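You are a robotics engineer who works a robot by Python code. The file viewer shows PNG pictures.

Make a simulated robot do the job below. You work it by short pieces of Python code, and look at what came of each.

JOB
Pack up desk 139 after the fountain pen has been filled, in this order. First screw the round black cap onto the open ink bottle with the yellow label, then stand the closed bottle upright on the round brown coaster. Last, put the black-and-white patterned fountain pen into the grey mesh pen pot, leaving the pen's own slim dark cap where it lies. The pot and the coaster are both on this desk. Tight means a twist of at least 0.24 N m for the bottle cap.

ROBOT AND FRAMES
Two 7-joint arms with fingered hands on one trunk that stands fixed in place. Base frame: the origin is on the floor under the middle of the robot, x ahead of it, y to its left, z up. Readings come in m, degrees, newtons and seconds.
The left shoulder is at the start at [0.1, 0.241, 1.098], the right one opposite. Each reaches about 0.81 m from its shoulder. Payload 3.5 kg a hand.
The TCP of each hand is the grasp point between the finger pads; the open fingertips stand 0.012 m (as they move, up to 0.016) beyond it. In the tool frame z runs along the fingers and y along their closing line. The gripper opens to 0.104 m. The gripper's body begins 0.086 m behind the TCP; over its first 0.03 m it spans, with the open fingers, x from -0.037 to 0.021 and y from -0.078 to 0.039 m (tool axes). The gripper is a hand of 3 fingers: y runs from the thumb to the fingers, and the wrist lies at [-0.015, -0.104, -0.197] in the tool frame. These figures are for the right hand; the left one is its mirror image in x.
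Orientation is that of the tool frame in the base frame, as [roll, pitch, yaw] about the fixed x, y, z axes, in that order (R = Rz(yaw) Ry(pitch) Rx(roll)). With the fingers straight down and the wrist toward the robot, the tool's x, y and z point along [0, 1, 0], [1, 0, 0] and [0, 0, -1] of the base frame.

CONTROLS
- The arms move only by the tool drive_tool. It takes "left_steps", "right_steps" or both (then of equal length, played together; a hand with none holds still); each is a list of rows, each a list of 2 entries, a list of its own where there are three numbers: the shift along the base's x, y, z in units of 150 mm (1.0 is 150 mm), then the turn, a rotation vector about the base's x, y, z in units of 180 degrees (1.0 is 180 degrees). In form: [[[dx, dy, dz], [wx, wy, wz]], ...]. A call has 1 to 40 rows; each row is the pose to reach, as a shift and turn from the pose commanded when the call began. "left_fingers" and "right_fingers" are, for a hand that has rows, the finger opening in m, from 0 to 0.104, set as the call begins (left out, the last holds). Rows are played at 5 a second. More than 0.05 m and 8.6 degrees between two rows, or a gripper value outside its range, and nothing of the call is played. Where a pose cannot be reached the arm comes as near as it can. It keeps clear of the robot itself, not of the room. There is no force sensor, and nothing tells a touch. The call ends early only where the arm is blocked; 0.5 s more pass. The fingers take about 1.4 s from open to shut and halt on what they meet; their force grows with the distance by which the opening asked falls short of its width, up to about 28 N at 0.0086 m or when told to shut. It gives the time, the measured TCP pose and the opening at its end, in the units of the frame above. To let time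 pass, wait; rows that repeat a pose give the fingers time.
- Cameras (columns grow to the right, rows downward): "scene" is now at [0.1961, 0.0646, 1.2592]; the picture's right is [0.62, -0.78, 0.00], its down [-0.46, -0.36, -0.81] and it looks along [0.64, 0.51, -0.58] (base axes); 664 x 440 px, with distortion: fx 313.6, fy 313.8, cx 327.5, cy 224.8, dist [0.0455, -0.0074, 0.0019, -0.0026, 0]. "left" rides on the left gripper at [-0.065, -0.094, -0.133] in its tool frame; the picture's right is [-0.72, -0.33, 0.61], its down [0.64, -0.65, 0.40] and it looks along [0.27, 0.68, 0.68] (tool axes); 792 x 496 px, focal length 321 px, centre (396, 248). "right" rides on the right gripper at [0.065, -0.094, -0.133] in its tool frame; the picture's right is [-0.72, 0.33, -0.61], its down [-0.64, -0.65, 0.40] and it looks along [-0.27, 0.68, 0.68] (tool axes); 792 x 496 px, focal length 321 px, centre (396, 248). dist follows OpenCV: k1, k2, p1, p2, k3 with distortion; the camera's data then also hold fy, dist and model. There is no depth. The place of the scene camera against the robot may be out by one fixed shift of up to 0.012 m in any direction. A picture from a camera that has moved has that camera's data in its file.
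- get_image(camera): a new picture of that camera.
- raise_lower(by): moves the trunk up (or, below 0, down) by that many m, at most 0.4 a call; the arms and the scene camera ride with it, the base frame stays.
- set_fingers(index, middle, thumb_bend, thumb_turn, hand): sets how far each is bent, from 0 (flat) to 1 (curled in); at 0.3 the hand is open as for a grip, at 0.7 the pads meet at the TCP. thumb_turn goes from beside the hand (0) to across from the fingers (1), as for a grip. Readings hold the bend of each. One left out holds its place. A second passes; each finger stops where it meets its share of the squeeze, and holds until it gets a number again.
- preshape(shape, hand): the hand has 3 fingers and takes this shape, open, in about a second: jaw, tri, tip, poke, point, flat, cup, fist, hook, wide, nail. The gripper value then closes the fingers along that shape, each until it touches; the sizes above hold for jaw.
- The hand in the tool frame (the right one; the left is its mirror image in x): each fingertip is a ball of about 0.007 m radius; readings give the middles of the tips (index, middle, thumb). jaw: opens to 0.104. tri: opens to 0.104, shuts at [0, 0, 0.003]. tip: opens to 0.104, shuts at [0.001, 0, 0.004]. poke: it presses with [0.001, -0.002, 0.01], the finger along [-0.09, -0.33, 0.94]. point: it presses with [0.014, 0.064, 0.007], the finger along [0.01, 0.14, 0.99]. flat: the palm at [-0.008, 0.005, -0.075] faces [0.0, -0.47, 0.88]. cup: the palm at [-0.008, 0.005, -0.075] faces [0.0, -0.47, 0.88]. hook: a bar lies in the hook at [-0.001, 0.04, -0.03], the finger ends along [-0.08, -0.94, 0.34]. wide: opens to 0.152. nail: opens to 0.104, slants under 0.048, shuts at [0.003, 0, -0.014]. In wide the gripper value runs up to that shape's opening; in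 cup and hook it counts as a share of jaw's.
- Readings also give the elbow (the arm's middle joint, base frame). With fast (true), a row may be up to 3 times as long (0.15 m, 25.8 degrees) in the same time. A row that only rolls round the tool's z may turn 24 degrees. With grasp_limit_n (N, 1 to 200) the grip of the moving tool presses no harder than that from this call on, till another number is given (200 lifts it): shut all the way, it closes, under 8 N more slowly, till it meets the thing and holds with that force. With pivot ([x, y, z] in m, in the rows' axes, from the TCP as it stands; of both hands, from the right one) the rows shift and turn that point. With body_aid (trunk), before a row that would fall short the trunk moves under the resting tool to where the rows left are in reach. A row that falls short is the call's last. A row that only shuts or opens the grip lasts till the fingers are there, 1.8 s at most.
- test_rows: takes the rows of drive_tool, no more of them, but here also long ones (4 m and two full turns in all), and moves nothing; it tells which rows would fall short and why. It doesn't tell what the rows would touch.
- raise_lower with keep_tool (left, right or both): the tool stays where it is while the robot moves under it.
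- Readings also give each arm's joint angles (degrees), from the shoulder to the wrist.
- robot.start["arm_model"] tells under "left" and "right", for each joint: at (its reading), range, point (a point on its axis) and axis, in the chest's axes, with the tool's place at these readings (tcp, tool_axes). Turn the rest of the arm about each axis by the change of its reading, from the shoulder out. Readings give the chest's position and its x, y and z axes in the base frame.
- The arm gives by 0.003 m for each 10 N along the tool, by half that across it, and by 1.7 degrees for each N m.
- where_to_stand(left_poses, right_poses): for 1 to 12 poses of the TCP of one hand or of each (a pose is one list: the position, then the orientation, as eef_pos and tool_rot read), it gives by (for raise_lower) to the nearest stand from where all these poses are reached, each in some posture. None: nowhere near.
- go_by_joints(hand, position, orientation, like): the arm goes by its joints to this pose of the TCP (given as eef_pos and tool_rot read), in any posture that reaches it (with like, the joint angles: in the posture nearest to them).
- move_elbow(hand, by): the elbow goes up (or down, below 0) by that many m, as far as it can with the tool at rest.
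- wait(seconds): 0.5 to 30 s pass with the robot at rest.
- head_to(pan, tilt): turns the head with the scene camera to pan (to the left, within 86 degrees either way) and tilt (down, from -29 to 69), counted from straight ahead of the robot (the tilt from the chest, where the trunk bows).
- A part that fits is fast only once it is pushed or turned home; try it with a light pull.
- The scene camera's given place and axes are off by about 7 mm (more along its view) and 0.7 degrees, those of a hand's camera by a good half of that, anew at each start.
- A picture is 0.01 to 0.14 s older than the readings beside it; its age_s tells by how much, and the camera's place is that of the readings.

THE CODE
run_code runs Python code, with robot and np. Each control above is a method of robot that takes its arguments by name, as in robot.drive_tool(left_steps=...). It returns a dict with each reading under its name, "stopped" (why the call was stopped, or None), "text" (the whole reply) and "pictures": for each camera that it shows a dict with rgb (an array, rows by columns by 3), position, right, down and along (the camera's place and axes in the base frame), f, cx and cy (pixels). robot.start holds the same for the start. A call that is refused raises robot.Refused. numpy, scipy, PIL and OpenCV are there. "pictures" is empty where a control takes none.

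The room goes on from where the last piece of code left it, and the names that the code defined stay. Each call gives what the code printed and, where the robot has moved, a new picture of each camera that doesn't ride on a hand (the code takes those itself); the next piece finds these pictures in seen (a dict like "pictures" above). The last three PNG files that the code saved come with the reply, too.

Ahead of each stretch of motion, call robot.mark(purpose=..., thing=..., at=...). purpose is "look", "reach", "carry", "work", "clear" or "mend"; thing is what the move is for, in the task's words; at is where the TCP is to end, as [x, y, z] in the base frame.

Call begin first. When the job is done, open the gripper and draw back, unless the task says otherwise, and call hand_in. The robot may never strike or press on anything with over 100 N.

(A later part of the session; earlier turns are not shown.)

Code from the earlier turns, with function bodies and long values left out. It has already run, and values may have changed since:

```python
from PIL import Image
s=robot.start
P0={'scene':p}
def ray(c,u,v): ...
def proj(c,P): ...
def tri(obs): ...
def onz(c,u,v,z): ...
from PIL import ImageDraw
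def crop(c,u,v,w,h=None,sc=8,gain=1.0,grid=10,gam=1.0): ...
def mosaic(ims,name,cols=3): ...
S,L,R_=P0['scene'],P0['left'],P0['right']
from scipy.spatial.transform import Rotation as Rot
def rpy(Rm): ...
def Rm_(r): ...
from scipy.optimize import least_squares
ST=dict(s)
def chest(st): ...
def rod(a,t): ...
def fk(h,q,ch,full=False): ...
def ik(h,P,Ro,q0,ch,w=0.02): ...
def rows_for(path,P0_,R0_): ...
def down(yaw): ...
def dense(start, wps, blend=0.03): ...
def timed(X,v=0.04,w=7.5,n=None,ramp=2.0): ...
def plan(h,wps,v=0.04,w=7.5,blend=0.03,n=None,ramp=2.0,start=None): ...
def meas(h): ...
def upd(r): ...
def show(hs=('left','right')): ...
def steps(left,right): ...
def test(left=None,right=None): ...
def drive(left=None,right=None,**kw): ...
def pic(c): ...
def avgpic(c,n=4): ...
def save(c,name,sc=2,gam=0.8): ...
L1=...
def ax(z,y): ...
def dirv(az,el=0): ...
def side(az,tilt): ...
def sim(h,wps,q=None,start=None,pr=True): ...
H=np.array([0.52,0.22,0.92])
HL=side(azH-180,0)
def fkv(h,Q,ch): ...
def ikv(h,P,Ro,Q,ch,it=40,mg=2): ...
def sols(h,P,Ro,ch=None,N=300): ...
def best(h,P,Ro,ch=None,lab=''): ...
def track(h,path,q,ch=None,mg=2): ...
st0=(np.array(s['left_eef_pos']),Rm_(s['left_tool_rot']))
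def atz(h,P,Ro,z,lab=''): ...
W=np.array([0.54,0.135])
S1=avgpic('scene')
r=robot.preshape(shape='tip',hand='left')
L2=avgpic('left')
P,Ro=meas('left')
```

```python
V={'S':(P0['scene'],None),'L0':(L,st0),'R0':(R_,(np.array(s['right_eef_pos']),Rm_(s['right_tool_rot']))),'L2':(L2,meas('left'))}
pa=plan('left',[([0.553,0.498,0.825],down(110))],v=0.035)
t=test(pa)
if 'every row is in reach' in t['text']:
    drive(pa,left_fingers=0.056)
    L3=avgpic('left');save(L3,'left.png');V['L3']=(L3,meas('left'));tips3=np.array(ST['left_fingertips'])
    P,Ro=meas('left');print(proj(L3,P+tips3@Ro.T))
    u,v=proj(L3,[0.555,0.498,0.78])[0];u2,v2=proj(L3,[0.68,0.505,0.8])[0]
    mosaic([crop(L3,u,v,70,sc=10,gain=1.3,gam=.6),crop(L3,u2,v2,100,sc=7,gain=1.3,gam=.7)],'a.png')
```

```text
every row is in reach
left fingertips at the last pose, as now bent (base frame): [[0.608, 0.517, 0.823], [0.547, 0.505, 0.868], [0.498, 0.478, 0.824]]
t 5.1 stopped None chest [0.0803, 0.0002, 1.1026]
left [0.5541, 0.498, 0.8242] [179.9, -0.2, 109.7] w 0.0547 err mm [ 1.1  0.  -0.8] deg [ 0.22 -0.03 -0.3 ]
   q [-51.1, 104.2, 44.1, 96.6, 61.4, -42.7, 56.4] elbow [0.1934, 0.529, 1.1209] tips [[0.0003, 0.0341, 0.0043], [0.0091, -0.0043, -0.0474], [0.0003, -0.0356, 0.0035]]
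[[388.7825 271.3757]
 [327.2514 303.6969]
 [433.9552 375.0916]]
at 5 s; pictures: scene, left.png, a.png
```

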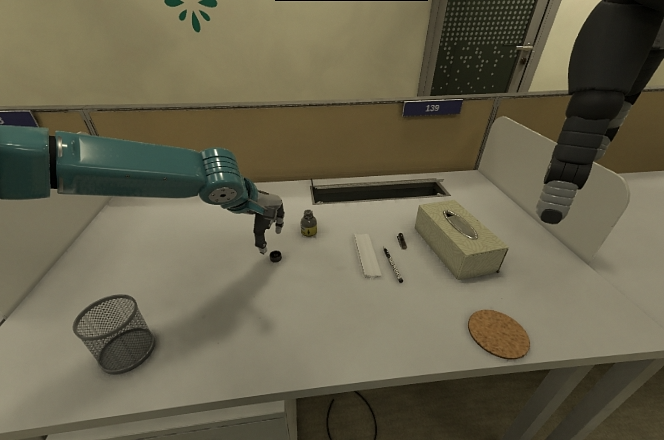

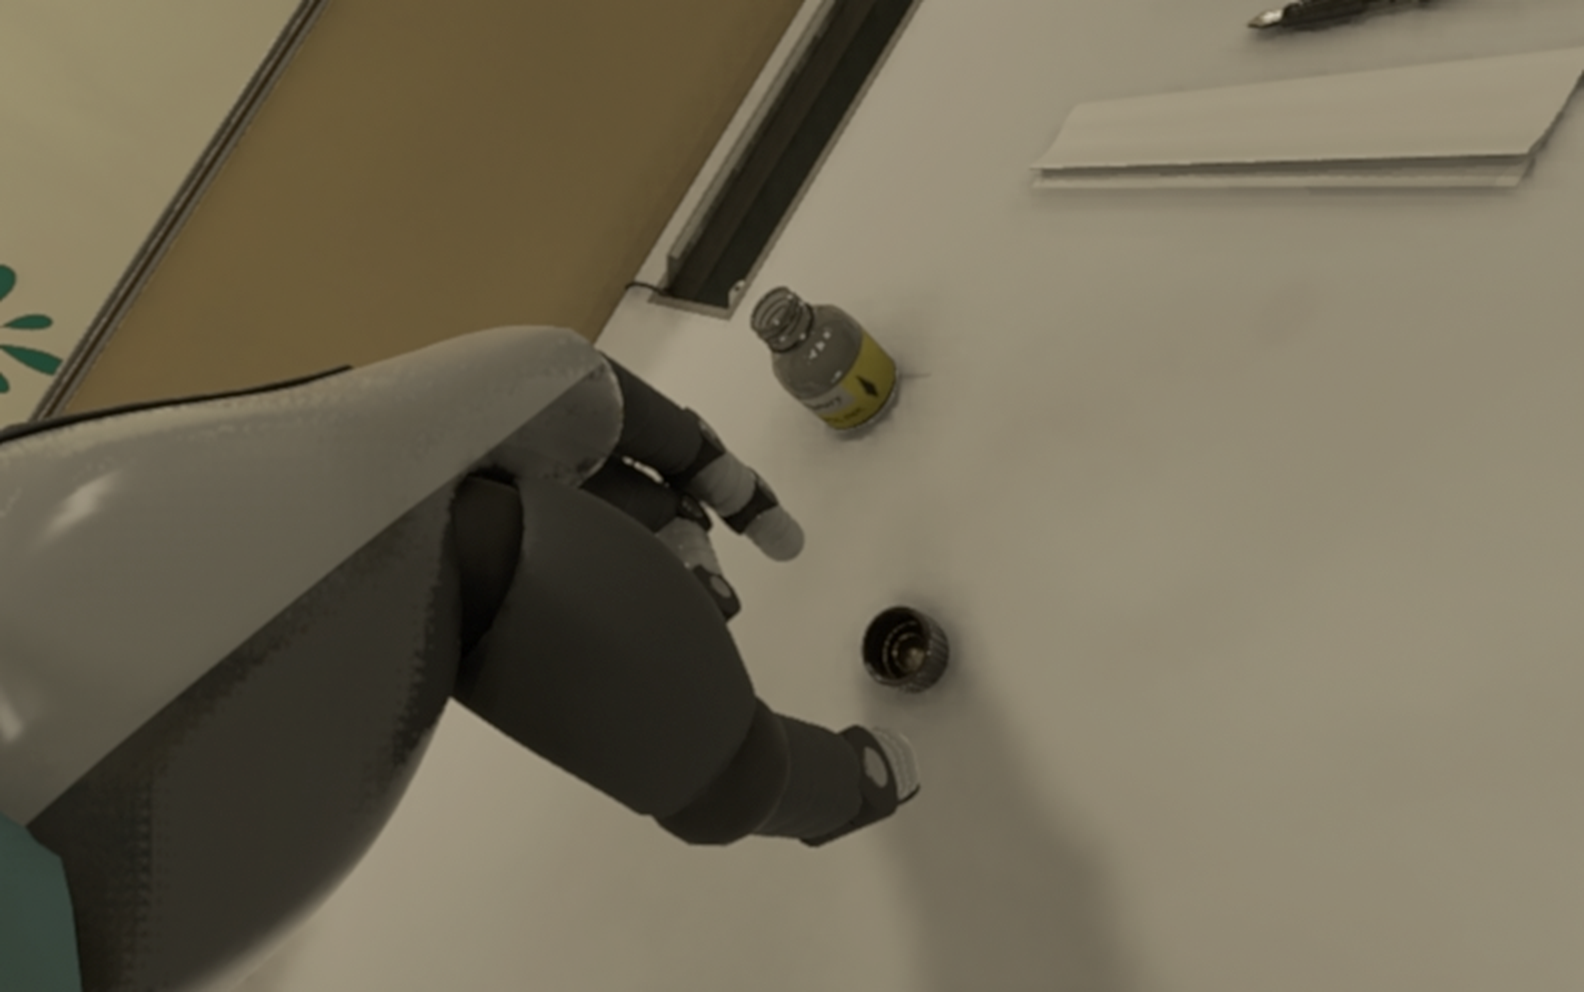

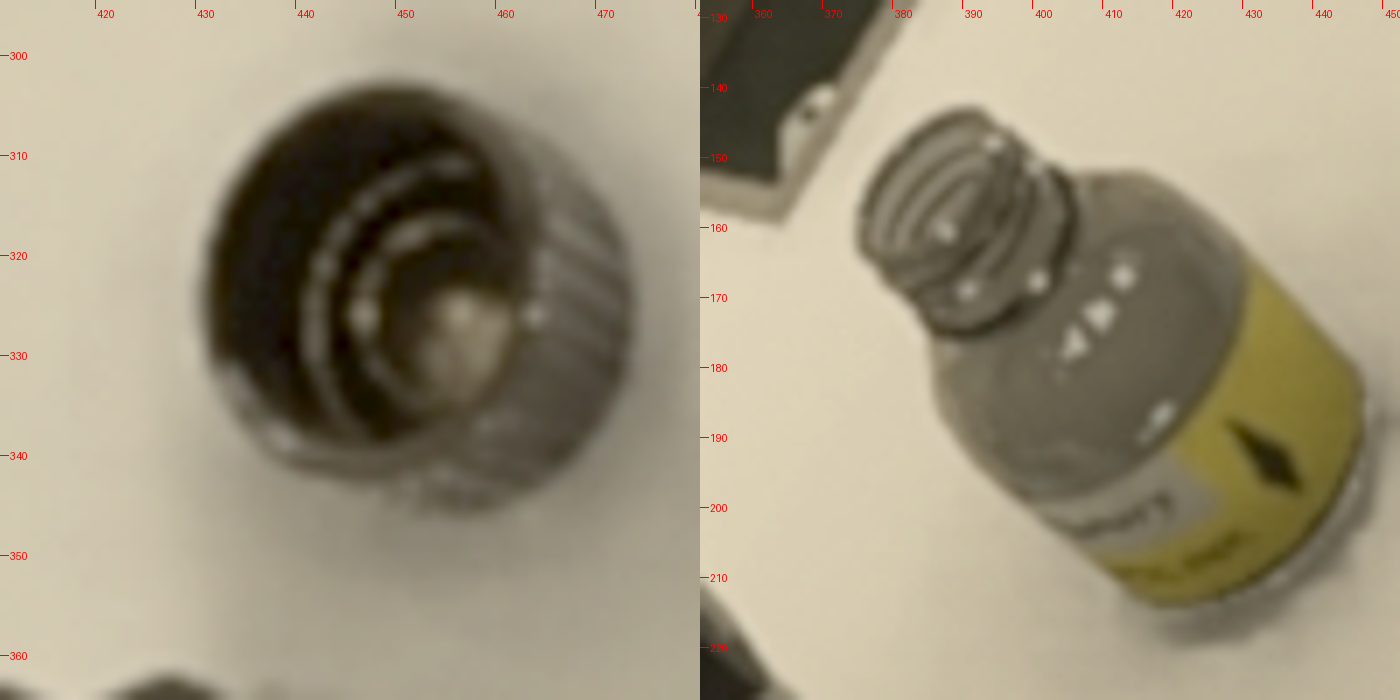

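```python
feat0={'nibbase':{'S':(384.3,248),'L0':(494.5,155.7),'R0':(203,159),'L2':(630,103.5),'L3':(642,8)},
'towA':{'S':(354.5,234),'L0':(462,185),'R0':(158,119),'L2':(540,148),'L3':(516,83)},
'towD':{'S':(364,275.5),'L0':(530,177),'R0':(158,195),'L2':(701,169),'L3':(764,76)},
'tray':{'S':(313.5,204.5),'L0':(394,226),'R0':(83,28),'L2':(413,191),'L3':(364,159.5)},
'diamond':{'S':(308,231.5),'L0':(441.5,231),'R0':(55.5,87.5),'L2':(480,227),'L3':(433.5,193)},
'tisA':{'S':(415,227),'L0':(472,124),'R0':(258,137),'L2':(595,35)}}
ims=[]
for f,o in feat0.items():
    for vn in('S','L0','R0','L2','L3'):
        if vn in o: ims.append(crop(V[vn][0],*o[vn],24,sc=13,gain=1.3,gam=.9,grid=5))
        else: ims.append(Image.new('RGB',(312,312)))
mosaic(ims[:15],'a.png',5);mosaic(ims[15:],'b.png',5)
mosaic([crop(L3,389,268,40,sc=14,gain=1.5,grid=5),crop(L2,378,242,40,sc=14,gain=1.5,grid=5),crop(R_,412,245,40,sc=14,gain=1.5,grid=5),crop(L2,45,180,90,sc=6),crop(L3,30,165,90,sc=6),crop(S,190,30,70,sc=8)],'c.png')
```

```text
at 5 s; pictures: a.png, b.png, c.png
```

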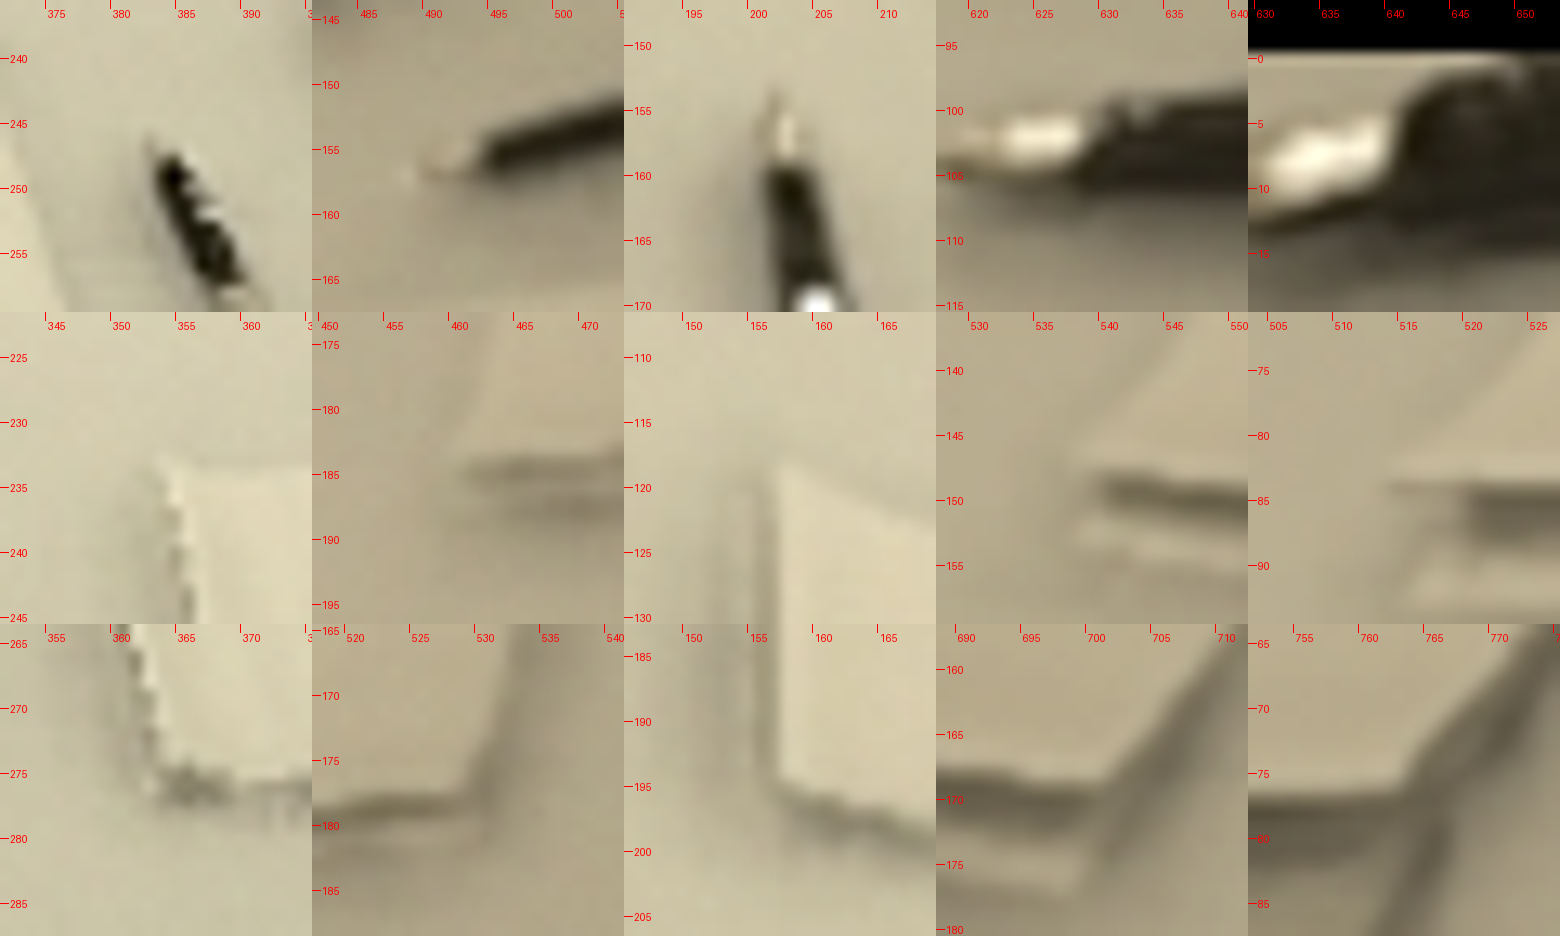

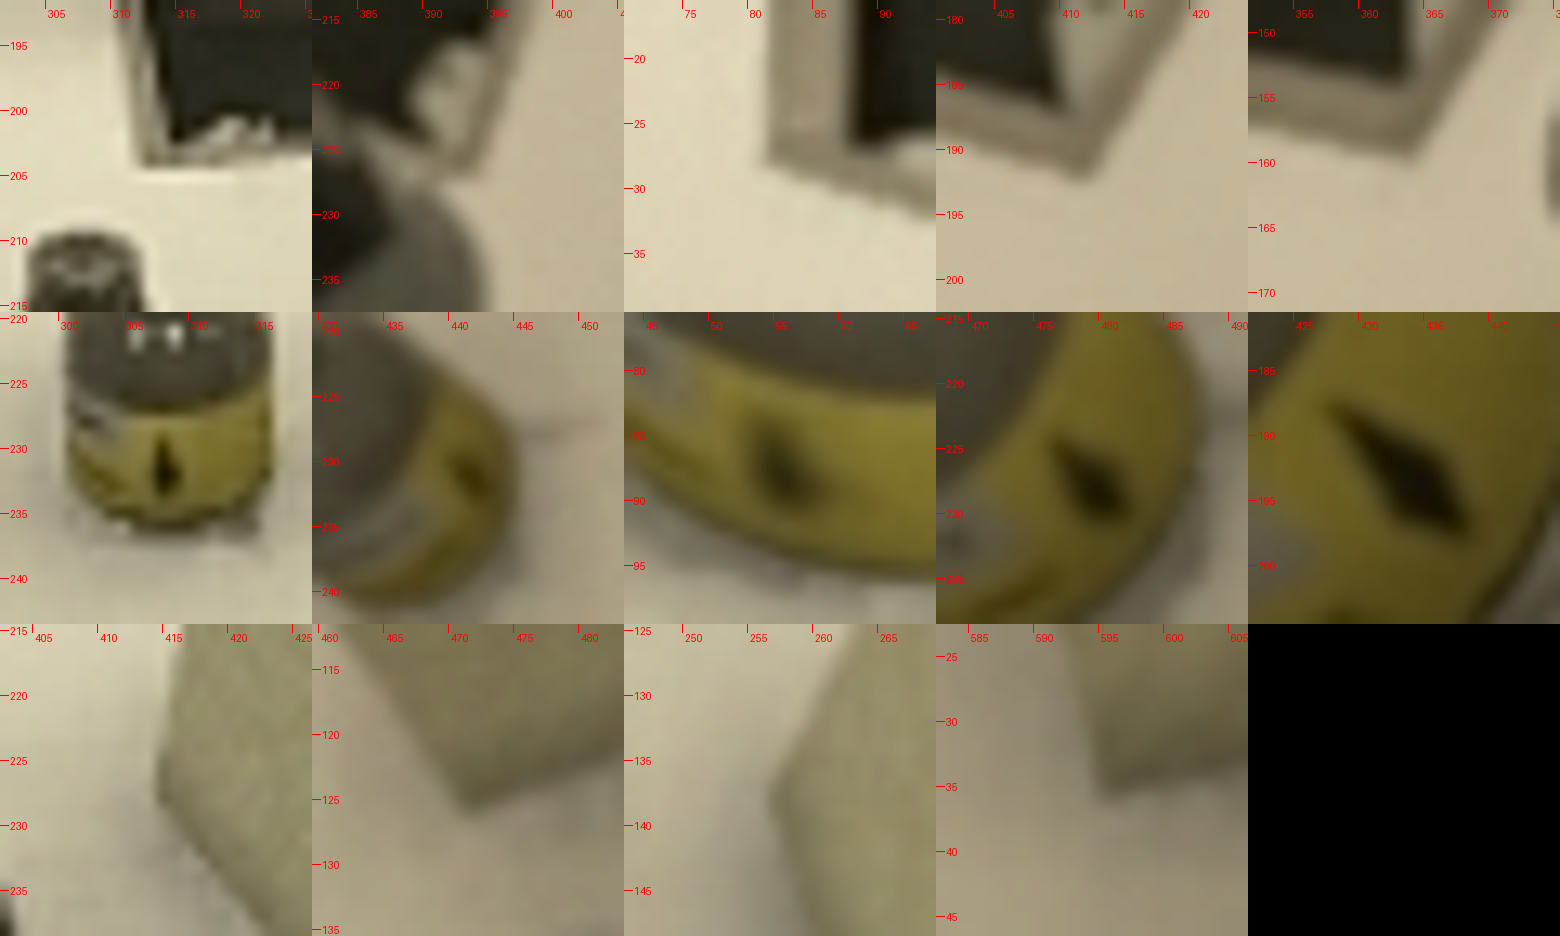

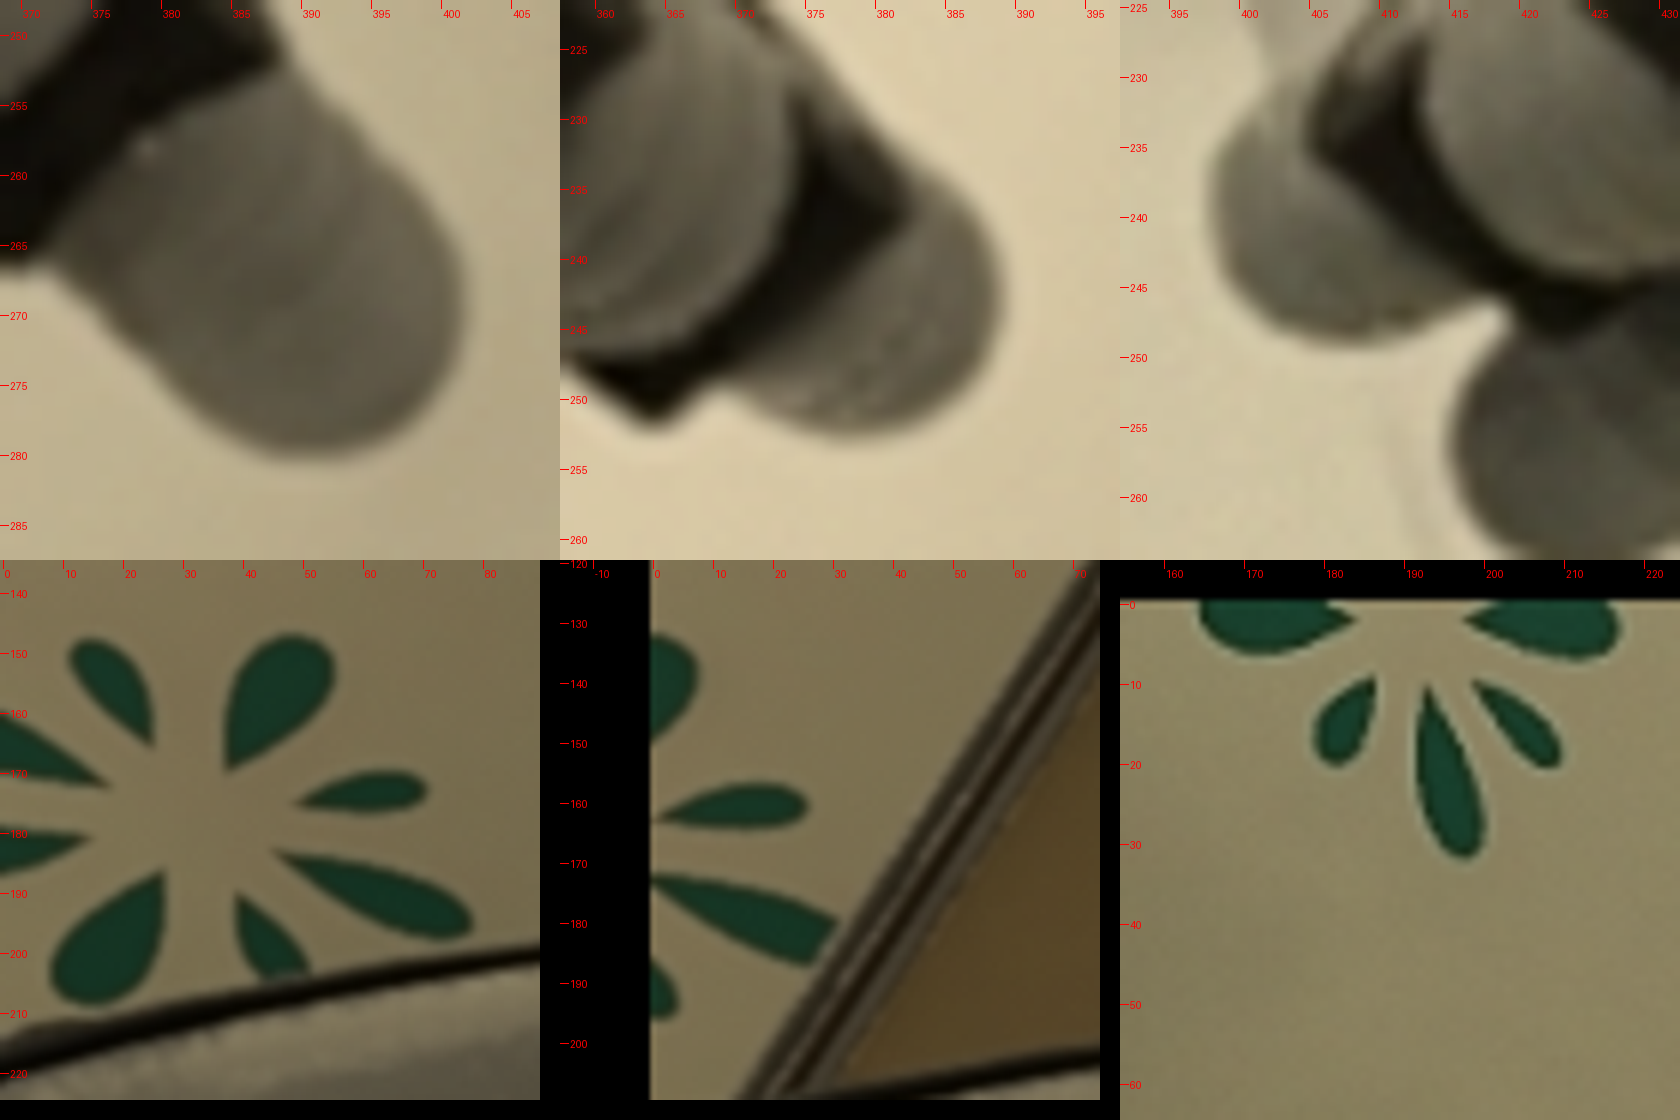

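```python
for vn in('L0','L2','L3','R0'):
    c,(P,Ro)=V[vn];print(vn,(c['position']-P)@Ro,np.array(c['along'])@Ro,np.array(c['right'])@Ro)
print('fk',fk('left',ST['left_joint angles'],chest(ST))[0],ST['left_eef_pos'])
feat={'nibbase':{'S':(384.2,247.7),'L0':(494.3,155.7),'R0':(202.8,158.3),'L2':(629,103),'L3':(641,8)},
'towA':{'S':(353.8,233.2),'L0':(460,184),'R0':(157.3,117.7),'L2':(537.8,147.3),'L3':(513.8,83.3)},
'towD':{'S':(363.5,274.5),'L0':(529.3,177),'R0':(157.3,194.8),'L2':(700.8,168.6),'L3':(763.6,76.2)},
'tray':{'S':(312.3,204.6),'L0':(394.2,227.6),'R0':(81,27.9),'L2':(412.4,192.7),'L3':(364.4,160.2)},
'diamond':{'S':(308.1,231.6),'L0':(441.6,231.1),'R0':(55.6,87.7),'L2':(479.5,227.7),'L3':(433.7,193.1)},
'tisA':{'S':(414.6,227.8),'L0':(471.5,126.2),'R0':(256.7,138),'L2':(595.3,36.3)},
'petal':{'S':(204.8,15.2),'L2':(61.3,173.3),'L3':(14.3,160.8)},
'caprim':{'S':(275.2,253.8),'L0':(464.6,272.3),'L2':(496.2,321.7),'L3':(447.8,322.6)},
'mouth':{'S':(307.8,211.8),'L0':(421.8,220.3),'R0':(56,51),'L2':(446.6,202),'L3':(385,154.5)},
'coaster':{'S':(498.8,333.5),'L0':(651.5,59.7),'R0':(302.6,288.3)},
'tisB':{'S':(464.3,254.6),'L0':(553.7,62),'R0':(300.7,204.3)},
'penend':{'S':(400.4,279.8),'L0':(548.4,143),'R0':(212.9,212.5)},
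'cornerR':{'S':(478.3,170),'L0':(409,66),'R0':(356,80)}}
WT={'coaster':.4,'tisB':.5,'cornerR':.4,'mouth':.6,'penend':.6,'towA':.7}
tipobs=[('left',(-0.0052,0.0571,0.0037),(384.3,235.7)),('left',(0.0113,0.0585,0.0045),(366.6,253.2)),('left',(-0.0004,0.0578,0.0036),(378.2,242.2)),('left',(0.0003,0.0341,0.0043),(390.4,269.2)),
('right',(0.0053,0.0584,0.0031),(408.3,238.7)),('right',(-0.0108,0.0592,0.0046),(425.4,255.8))]
CAMOF=lambda vn:{'S':'scene','L':'left','R':'right'}[vn[0]]
def camR(c):
    M=np.array([c['right'],c['down'],c['along']]).T;U,_,Vt=np.linalg.svd(M);return U@Vt
def corr(c,x):
    M=camR(c);q=dict(c);q['position']=np.array(c['position'])+M@x[:3]
    M=M@Rot.from_rotvec(x[3:6]).as_matrix();q['right'],q['down'],q['along']=M.T;return q
NOM={'left':dict(position=np.array([-0.0652,-0.0937,-0.133]),right=np.array([-0.7204,-0.3258,0.6124]),down=np.array([0.6399,-0.6527,0.4054]),along=np.array([0.2677,0.684,0.6786]),f=321.1,cx=396.,cy=248.)}
NOM['right']=dict(position=np.array([0.0652,-0.0937,-0.133]),right=np.array([-0.7204,0.3258,-0.6124]),down=np.array([-0.6399,-0.6527,0.4054]),along=np.array([-0.2677,0.684,0.6786]),f=321.1,cx=396.,cy=248.)
xobs=[] # (view, base point, pixel, sigma px)
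def BA(pr=True):
    global OFF,PT,VO
    fn=list(feat);vn=[v for v in V if v[0]!='S'];cams=['scene','left','right']
    X0=[tri([(V[v][0],*uv) for v,uv in feat[f].items()])[0] for f in fn]
    x0=np.r_[np.zeros(18+6*len(vn)),np.ravel(X0)]
    def un(x): return dict(zip(cams,x[:18].reshape(3,6))),dict(zip(vn,x[18:18+6*len(vn)].reshape(-1,6))),dict(zip(fn,x[18+6*len(vn):].reshape(-1,3)))
    def res(x,det=False):
        o,vo,pt=un(x);r=[];D={}
        C={v:corr(V[v][0],o[CAMOF(v)]+vo.get(v,0)) for v in V}
        for f in fn:
            for v,uv in feat[f].items():
                e=proj(C[v],pt[f])[0]-uv;D[f,v]=e;r+=list(e/0.5*WT.get(f,1))
        for i,(h,p_,uv) in enumerate(tipobs):
            e=proj(corr(NOM[h],o[h]),np.array(p_))[0]-uv;D['tip',i]=e;r+=list(e/1.2)
        for i,(v,p_,uv,sg) in enumerate(xobs):
            e=proj(C[v],np.array(p_))[0]-uv;D['x',i]=e;r+=list(e/sg)
        r+=list(o['scene']/np.array([.008,.008,.01,.01,.01,.01]))
        for h in('left','right'): r+=list(o[h]/np.array([.0025,.0025,.004,.006,.006,.006]))
        for v in vn: r+=list(vo[v]/np.array([.0007]*3+[.0015]*3))
        return D if det else np.array(r)
    r=least_squares(res,x0,x_scale=0.001,loss='soft_l1',f_scale=2);OFF,VO,PT=un(r.x)
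    cov=np.linalg.inv(r.jac.T@r.jac);sd=un(np.sqrt(np.diag(cov)))
    if pr:
        for h in cams: print(h,OFF[h][:3]*1000,np.degrees(OFF[h][3:]),'sd',sd[0][h][:3]*1000)
        for f in fn: print(f,PT[f],'sd',(sd[2][f]*1000).round(1))
        print('cost',r.cost,{k:e.round(1).tolist() for k,e in res(r.x,True).items() if np.abs(e).max()>0.9})
        print({v:(vo[:3]*1000).round(1).tolist() for v,vo in VO.items()})
BA()
def cc(c,name): return corr(c,OFF[name])
def cv_(v): return corr(V[v][0],OFF[CAMOF(v)]+VO.get(v,0))
```

```text
L0 [-0.0654 -0.0928 -0.1332] [0.2686 0.6837 0.6786] [-0.7198 -0.3258  0.613 ]
L2 [-0.0663 -0.0937 -0.1324] [0.2683 0.684  0.6784] [-0.7197 -0.3258  0.6132]
L3 [-0.0655 -0.0939 -0.1338] [0.2678 0.6838 0.6787] [-0.7194 -0.3266  0.613 ]
R0 [ 0.0642 -0.0954 -0.1328] [-0.2671  0.6837  0.6791] [-0.7192  0.3277 -0.6128]
fk [0.5531 0.4985 0.8245] [0.5541, 0.498, 0.8242]
scene [ 2.1066  2.4296 12.2901] [-0.419   0.2774  0.1885] sd [3.3642 3.2241 3.149 ]
left [-0.5639  1.0853  8.0965] [-0.2772 -0.1859  0.1267] sd [0.6731 0.7085 2.751 ]
right [ 0.0753  0.283  -3.0107] [ 0.0949  0.1439 -0.1263] sd [1.0974 1.0291 2.6795]
nibbase [0.7487 0.319  0.7575] sd [2.8 1.5 3.3]
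towA [0.753  0.4105 0.7598] sd [3.  1.7 3.3]
towD [0.6426 0.3091 0.7601] sd [2.3 1.4 3.1]
tray [0.8035 0.5932 0.7499] sd [3.3 2.6 3.2]
diamond [0.6751 0.4982 0.7692] sd [2.4 1.9 2.9]
tisA [0.8828 0.3018 0.7495] sd [3.9 1.7 3.9]
petal [1.4918 1.9537 1.1473] sd [25.8 38.2  5.6]
caprim [0.5667 0.5073 0.7633] sd [1.9 1.9 3. ]
mouth [0.6922 0.5113 0.8153] sd [2.8 2.  2.8]
coaster [0.6701 0.0418 0.7553] sd [4.9 2.5 6.5]
tisB [0.7565 0.1456 0.8267] sd [5.  1.6 5.1]
penend [0.6792 0.2402 0.756 ] sd [3.6 1.5 4.8]
cornerR [1.3497 0.2805 0.7481] sd [19.3  3.7  9.9]
cost 19.617244104825925 {('coaster', 'S'): [-1.1, -0.1], ('coaster', 'R0'): [1.4, 0.4], ('cornerR', 'R0'): [0.9, 0.3], ('tip', 0): [0.0, 1.8], ('tip', 5): [-0.9, -0.9]}
{'L0': [-0.1, -0.2, 0.2], 'R0': [0.1, 0.0, -0.1], 'L2': [0.1, 0.3, -0.6], 'L3': [-0.1, -0.1, 0.5]}
at 5 s; pictures: none, as the robot has not moved
```

```python
S3=avgpic('scene')
print(S3['position'],S1['position'],S['position'],S3['along'],S['along'])
def tipsW(pose,t): return pose[0]+np.array(t)@pose[1].T
def mark_(im,pts,col='lime',r=3):
    x0,y0,sc=im.info['o'];d=ImageDraw.Draw(im)
    for u,v in np.atleast_2d(pts):
        X,Y=(u-x0+.5)*sc,(v-y0+.5)*sc;d.ellipse([X-r,Y-r,X+r,Y+r],fill=col)
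    return im
T0=tipsW(st0,s['left_fingertips']);T1=tipsW(V['L2'][1],s['left_fingertips']);T3=tipsW(V['L3'][1],tips3);TR=tipsW(V['R0'][1],s['right_fingertips'])
ims=[]
for c,T,k,w,sc in((S,T0,0,40,14),(S,T0,2,40,14),(S,TR,2,56,10),(S1,T1,0,28,20),(S1,T1,2,28,20),(S3,T3,0,56,10)):
    pp=proj(cc(c,'scene'),T);print(pp.round(1).tolist())
    u,v=pp[k] if c is not S3 else (272,240)
    ims.append(mark_(mark_(crop(c,u,v,w,sc=sc,gain=1.3,gam=.8,grid=5),pp),proj(c,T),'blue'))
mosaic(ims,'a.png')
```

```text
[0.1962 0.0646 1.2591] [0.1961 0.0645 1.2592] [0.1961 0.0646 1.2592] [ 0.6392  0.5048 -0.5802] [ 0.6391  0.505  -0.5801]
[[152.8, 118.3], [146.8, 116.0], [26.5, 144.5]]
[[152.8, 118.3], [146.8, 116.0], [26.5, 144.5]]
[[567.6, 146.7], [590.7, 152.8], [550.0, 209.0]]
[[270.7, 186.7], [263.8, 185.5], [238.0, 216.0]]
[[270.7, 186.7], [263.8, 185.5], [238.0, 216.0]]
[[277.8, 230.4], [263.7, 220.4], [263.2, 249.1]]
at 5 s; pictures: a.png
```

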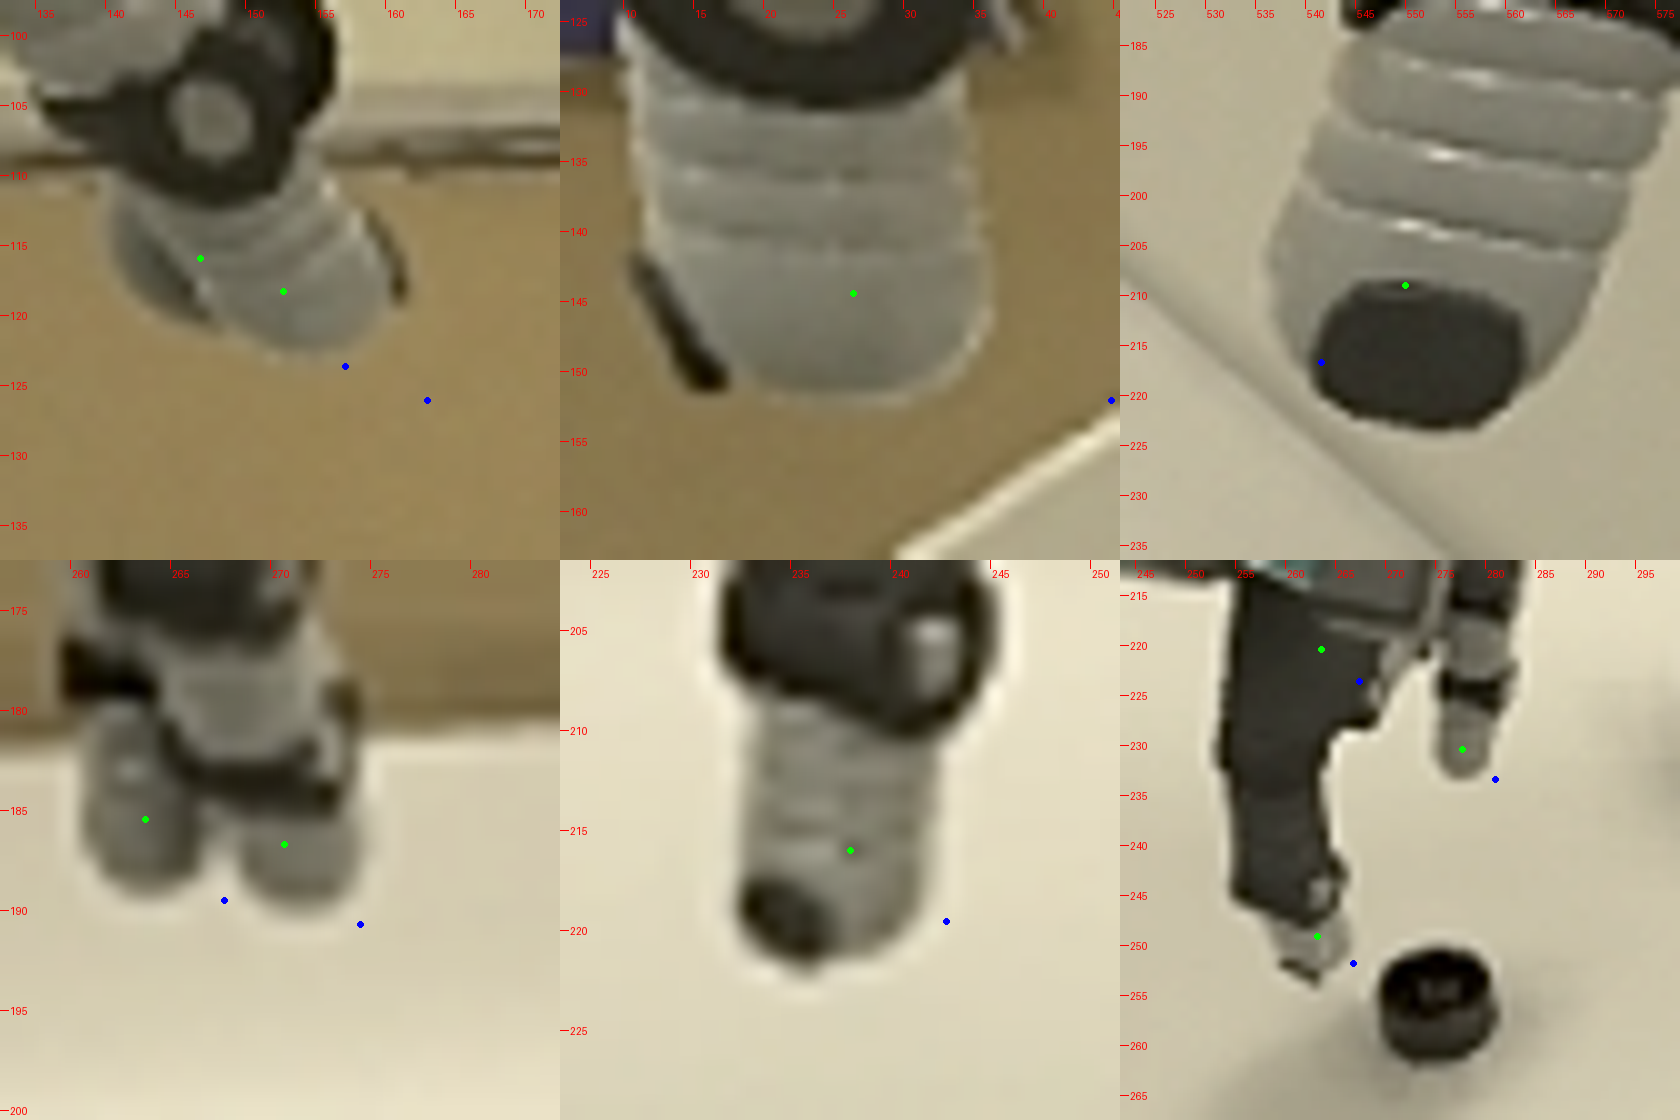

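```python
xobs=[('S',T0[0],(153.8,117.0),1.2),('S',T0[2],(25,143),3),('S',TR[2],(552,209),2.5),('S',T1[0],(271.4,186.8),.7),('S',T1[1],(263.6,186.3),.7),('S',T1[2],(237.3,217),1.),('S',T3[0],(277.7,230.5),.6),('S',T3[2],(262.5,249.5),1.)]
BA()
def circ(C,r,a=(0,0,1),n=72):
    a=np.array(a,float);a/=np.linalg.norm(a);e1=np.cross(a,[0.3,0.5,0.81]);e1/=np.linalg.norm(e1);e2=np.cross(a,e1)
    t=np.linspace(0,2*np.pi,n,endpoint=False);return np.array(C)+r*(np.outer(np.cos(t),e1)+np.outer(np.sin(t),e2))
C=PT['caprim'];B=PT['mouth']
ims=[]
for vn,w,sc in(('L3',56,10),('L2',40,14),('S',20,28)):
    c=cv_(vn);u,v=proj(c,C-[0,0,.007])[0];im=crop(c,u,v,w,sc=sc,gain=1.3,gam=.6)
    mark_(im,proj(c,circ(C,0.0132)),r=1.5);mark_(im,proj(c,circ(C-[0,0,.014],0.0132)),'red',r=1.5);ims.append(im)
for vn,w,sc in(('L3',94,6),('R0',70,8),('S',40,14)):
    c=cv_(vn);u,v=proj(c,B-[0,0,.03])[0];im=crop(c,u,v,w,sc=sc,gain=1.3,gam=.6)
    for dz,r_,col in((0,.0105,'lime'),(.015,.0115,'blue'),(.028,.0198,'red'),(.065,.0198,'red')): mark_(im,proj(c,circ(B-[0,0,dz],r_)),col,r=1.2)
    ims.append(im)
mosaic(ims,'a.png')
```

```text
scene [ 1.1868  2.9748 13.1045] [-0.325   0.3593  0.0733] sd [1.7166 1.4135 1.2729]
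left [-0.5294  1.1983  7.4071] [-0.2143 -0.1999  0.054 ] sd [0.6463 0.6846 2.5731]
right [-0.0566  0.4691 -3.0577] [ 0.1512  0.1778 -0.1163] sd [1.0894 1.0045 2.5187]
nibbase [0.7483 0.3188 0.7591] sd [2.6 1.4 2.9]
towA [0.7526 0.4101 0.7612] sd [2.8 1.7 3. ]
towD [0.6424 0.3088 0.7614] sd [2.2 1.3 2.8]
tray [0.8031 0.5926 0.7512] sd [3.  2.5 2.8]
diamond [0.6749 0.4977 0.7703] sd [2.2 1.8 2.5]
tisA [0.882  0.3016 0.7514] sd [3.7 1.5 3.5]
petal [1.4887 1.9504 1.1484] sd [21.4 31.5  4.1]
caprim [0.5666 0.5068 0.7642] sd [1.8 1.8 2.7]
mouth [0.692  0.5109 0.8163] sd [2.6 2.  2.5]
coaster [0.6692 0.0424 0.7579] sd [4.7 2.1 6. ]
tisB [0.7554 0.1458 0.8288] sd [4.8 1.5 4.7]
penend [0.6787 0.24   0.7579] sd [3.4 1.4 4.4]
cornerR [1.3474 0.2804 0.7511] sd [19.1  3.6  9.6]
cost 22.4807378191987 {('coaster', 'S'): [-1.1, -0.1], ('coaster', 'R0'): [1.3, 0.4], ('cornerR', 'R0'): [1.0, 0.2], ('tip', 0): [0.1, 2.0], ('tip', 5): [-0.9, -0.9], ('x', 0): [-0.9, 0.8], ('x', 1): [1.1, 0.5], ('x', 5): [0.8, -0.9]}
{'L0': [-0.1, -0.1, 0.2], 'R0': [0.1, 0.0, -0.1], 'L2': [0.1, 0.3, -0.6], 'L3': [-0.2, -0.4, 0.4]}
at 5 s; pictures: a.png
```

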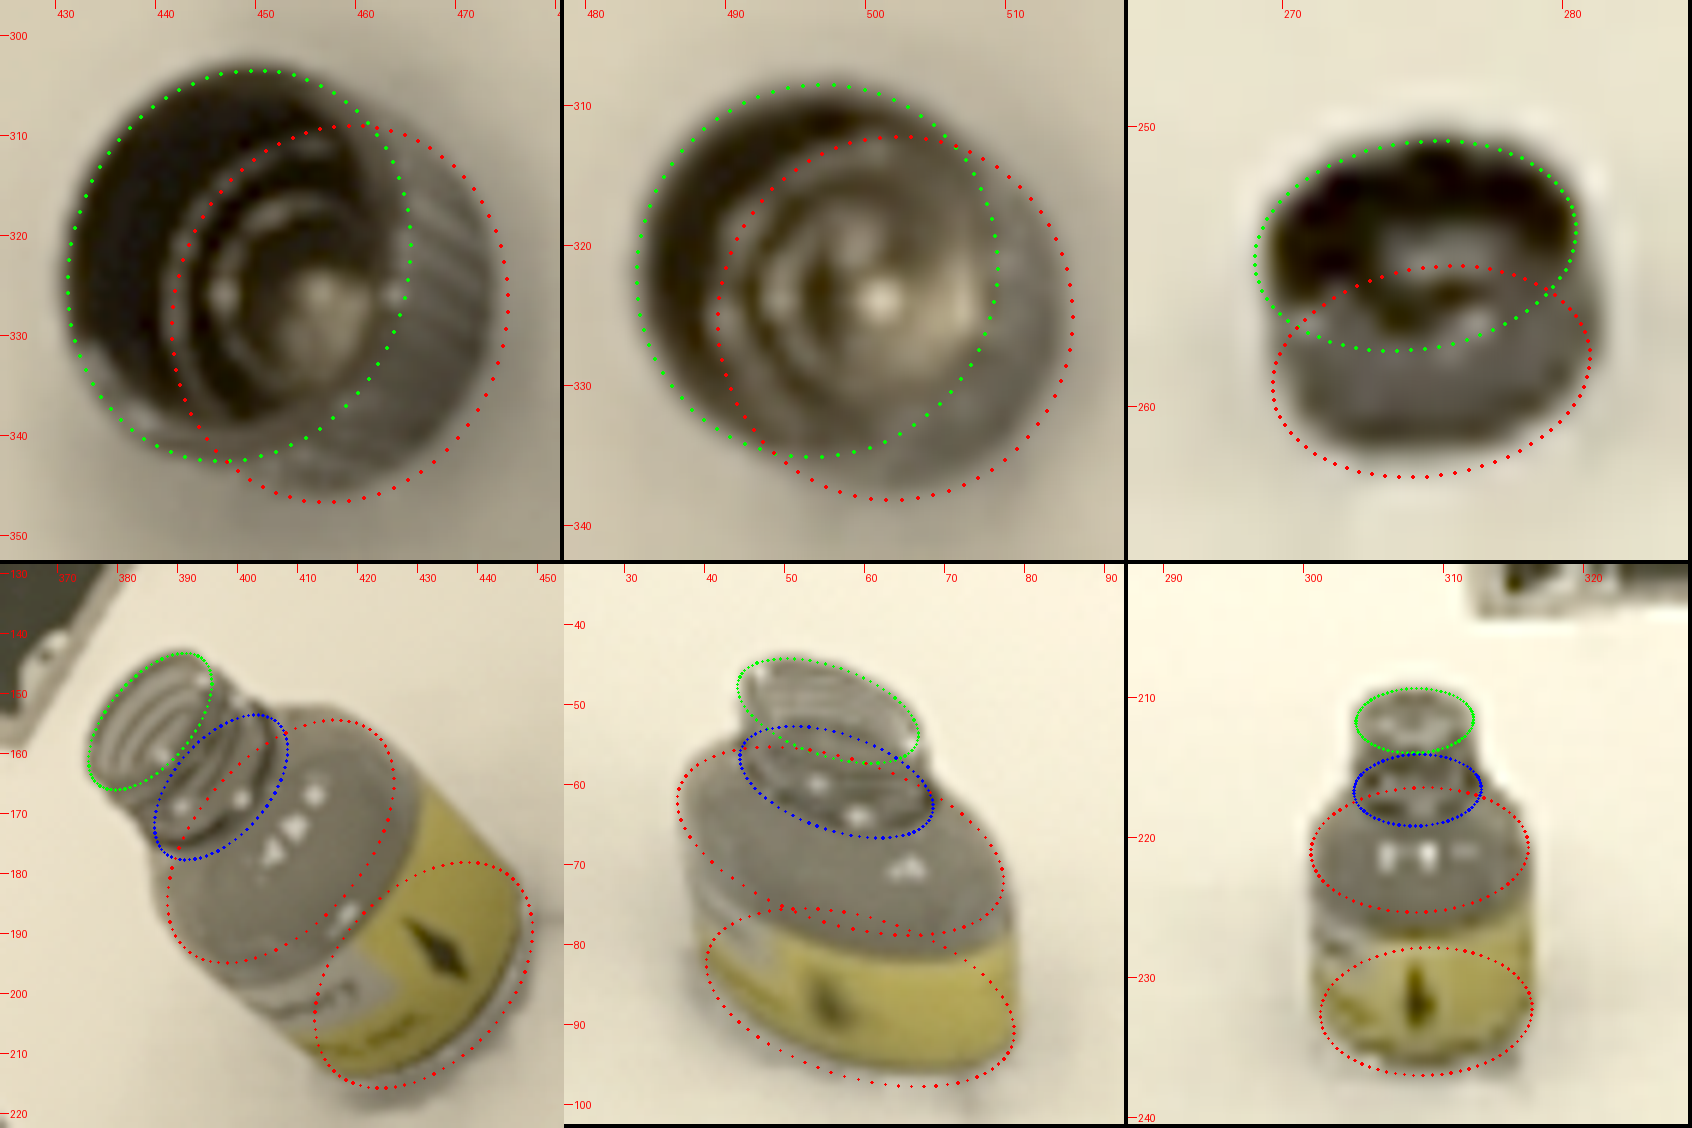

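```python
ZD=0.751
robot.mark(purpose='reach',thing='round black cap',at=[0.5664,0.5068,0.765])
pa=plan('left',[([0.5664,0.5068,0.792],down(110)),([0.5664,0.5068,0.765],down(110))],v=0.016,blend=0.015)
t=test(pa)
if 'every row is in reach' in t['text']:
    drive(pa,left_fingers=0.046)
    L4=avgpic('left');S4=avgpic('scene');V['L4']=(L4,meas('left'));tips4=np.array(ST['left_fingertips'])
    T4=tipsW(meas('left'),tips4);print(T4)
    ims=[]
    for c,w,sc in((cc(L4,'left'),130,6),(cc(S4,'scene'),52,15)):
        u,v=proj(c,C)[0];im=crop(c,u,v,w,sc=sc,gain=1.3,gam=.6)
        mark_(im,proj(c,circ(C,0.0133)),r=1.2);mark_(im,proj(c,circ(C-[0,0,.012],0.0133)),'red',r=1.2);mark_(im,proj(c,T4),'blue');ims.append(im)
    mosaic(ims,'a.png');save(L4,'left.png')
```

```text
every row is in reach
left fingertips at the last pose, as now bent (base frame): [[0.599, 0.519, 0.762], [0.56, 0.514, 0.813], [0.533, 0.495, 0.763]]
t 6.8 stopped None chest [0.0827, -0.0019, 1.0988]
left [0.5663, 0.5069, 0.7669] [179.9, -0.1, 109.7] w 0.0454 err mm [-0.1  0.1  1.9] deg [ 0.13 -0.06 -0.3 ]
   q [-53.0, 114.4, 29.7, 88.4, 58.2, -27.6, 68.8] elbow [0.2384, 0.506, 1.1253] tips [[-0.0005, 0.0306, 0.0044], [0.0091, -0.0043, -0.0474], [-0.0006, -0.0306, 0.003]]
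[[0.5953 0.5168 0.7626]
 [0.5591 0.5139 0.8143]
 [0.5377 0.496  0.7638]]
at 7 s; pictures: scene, a.png, left.png
```

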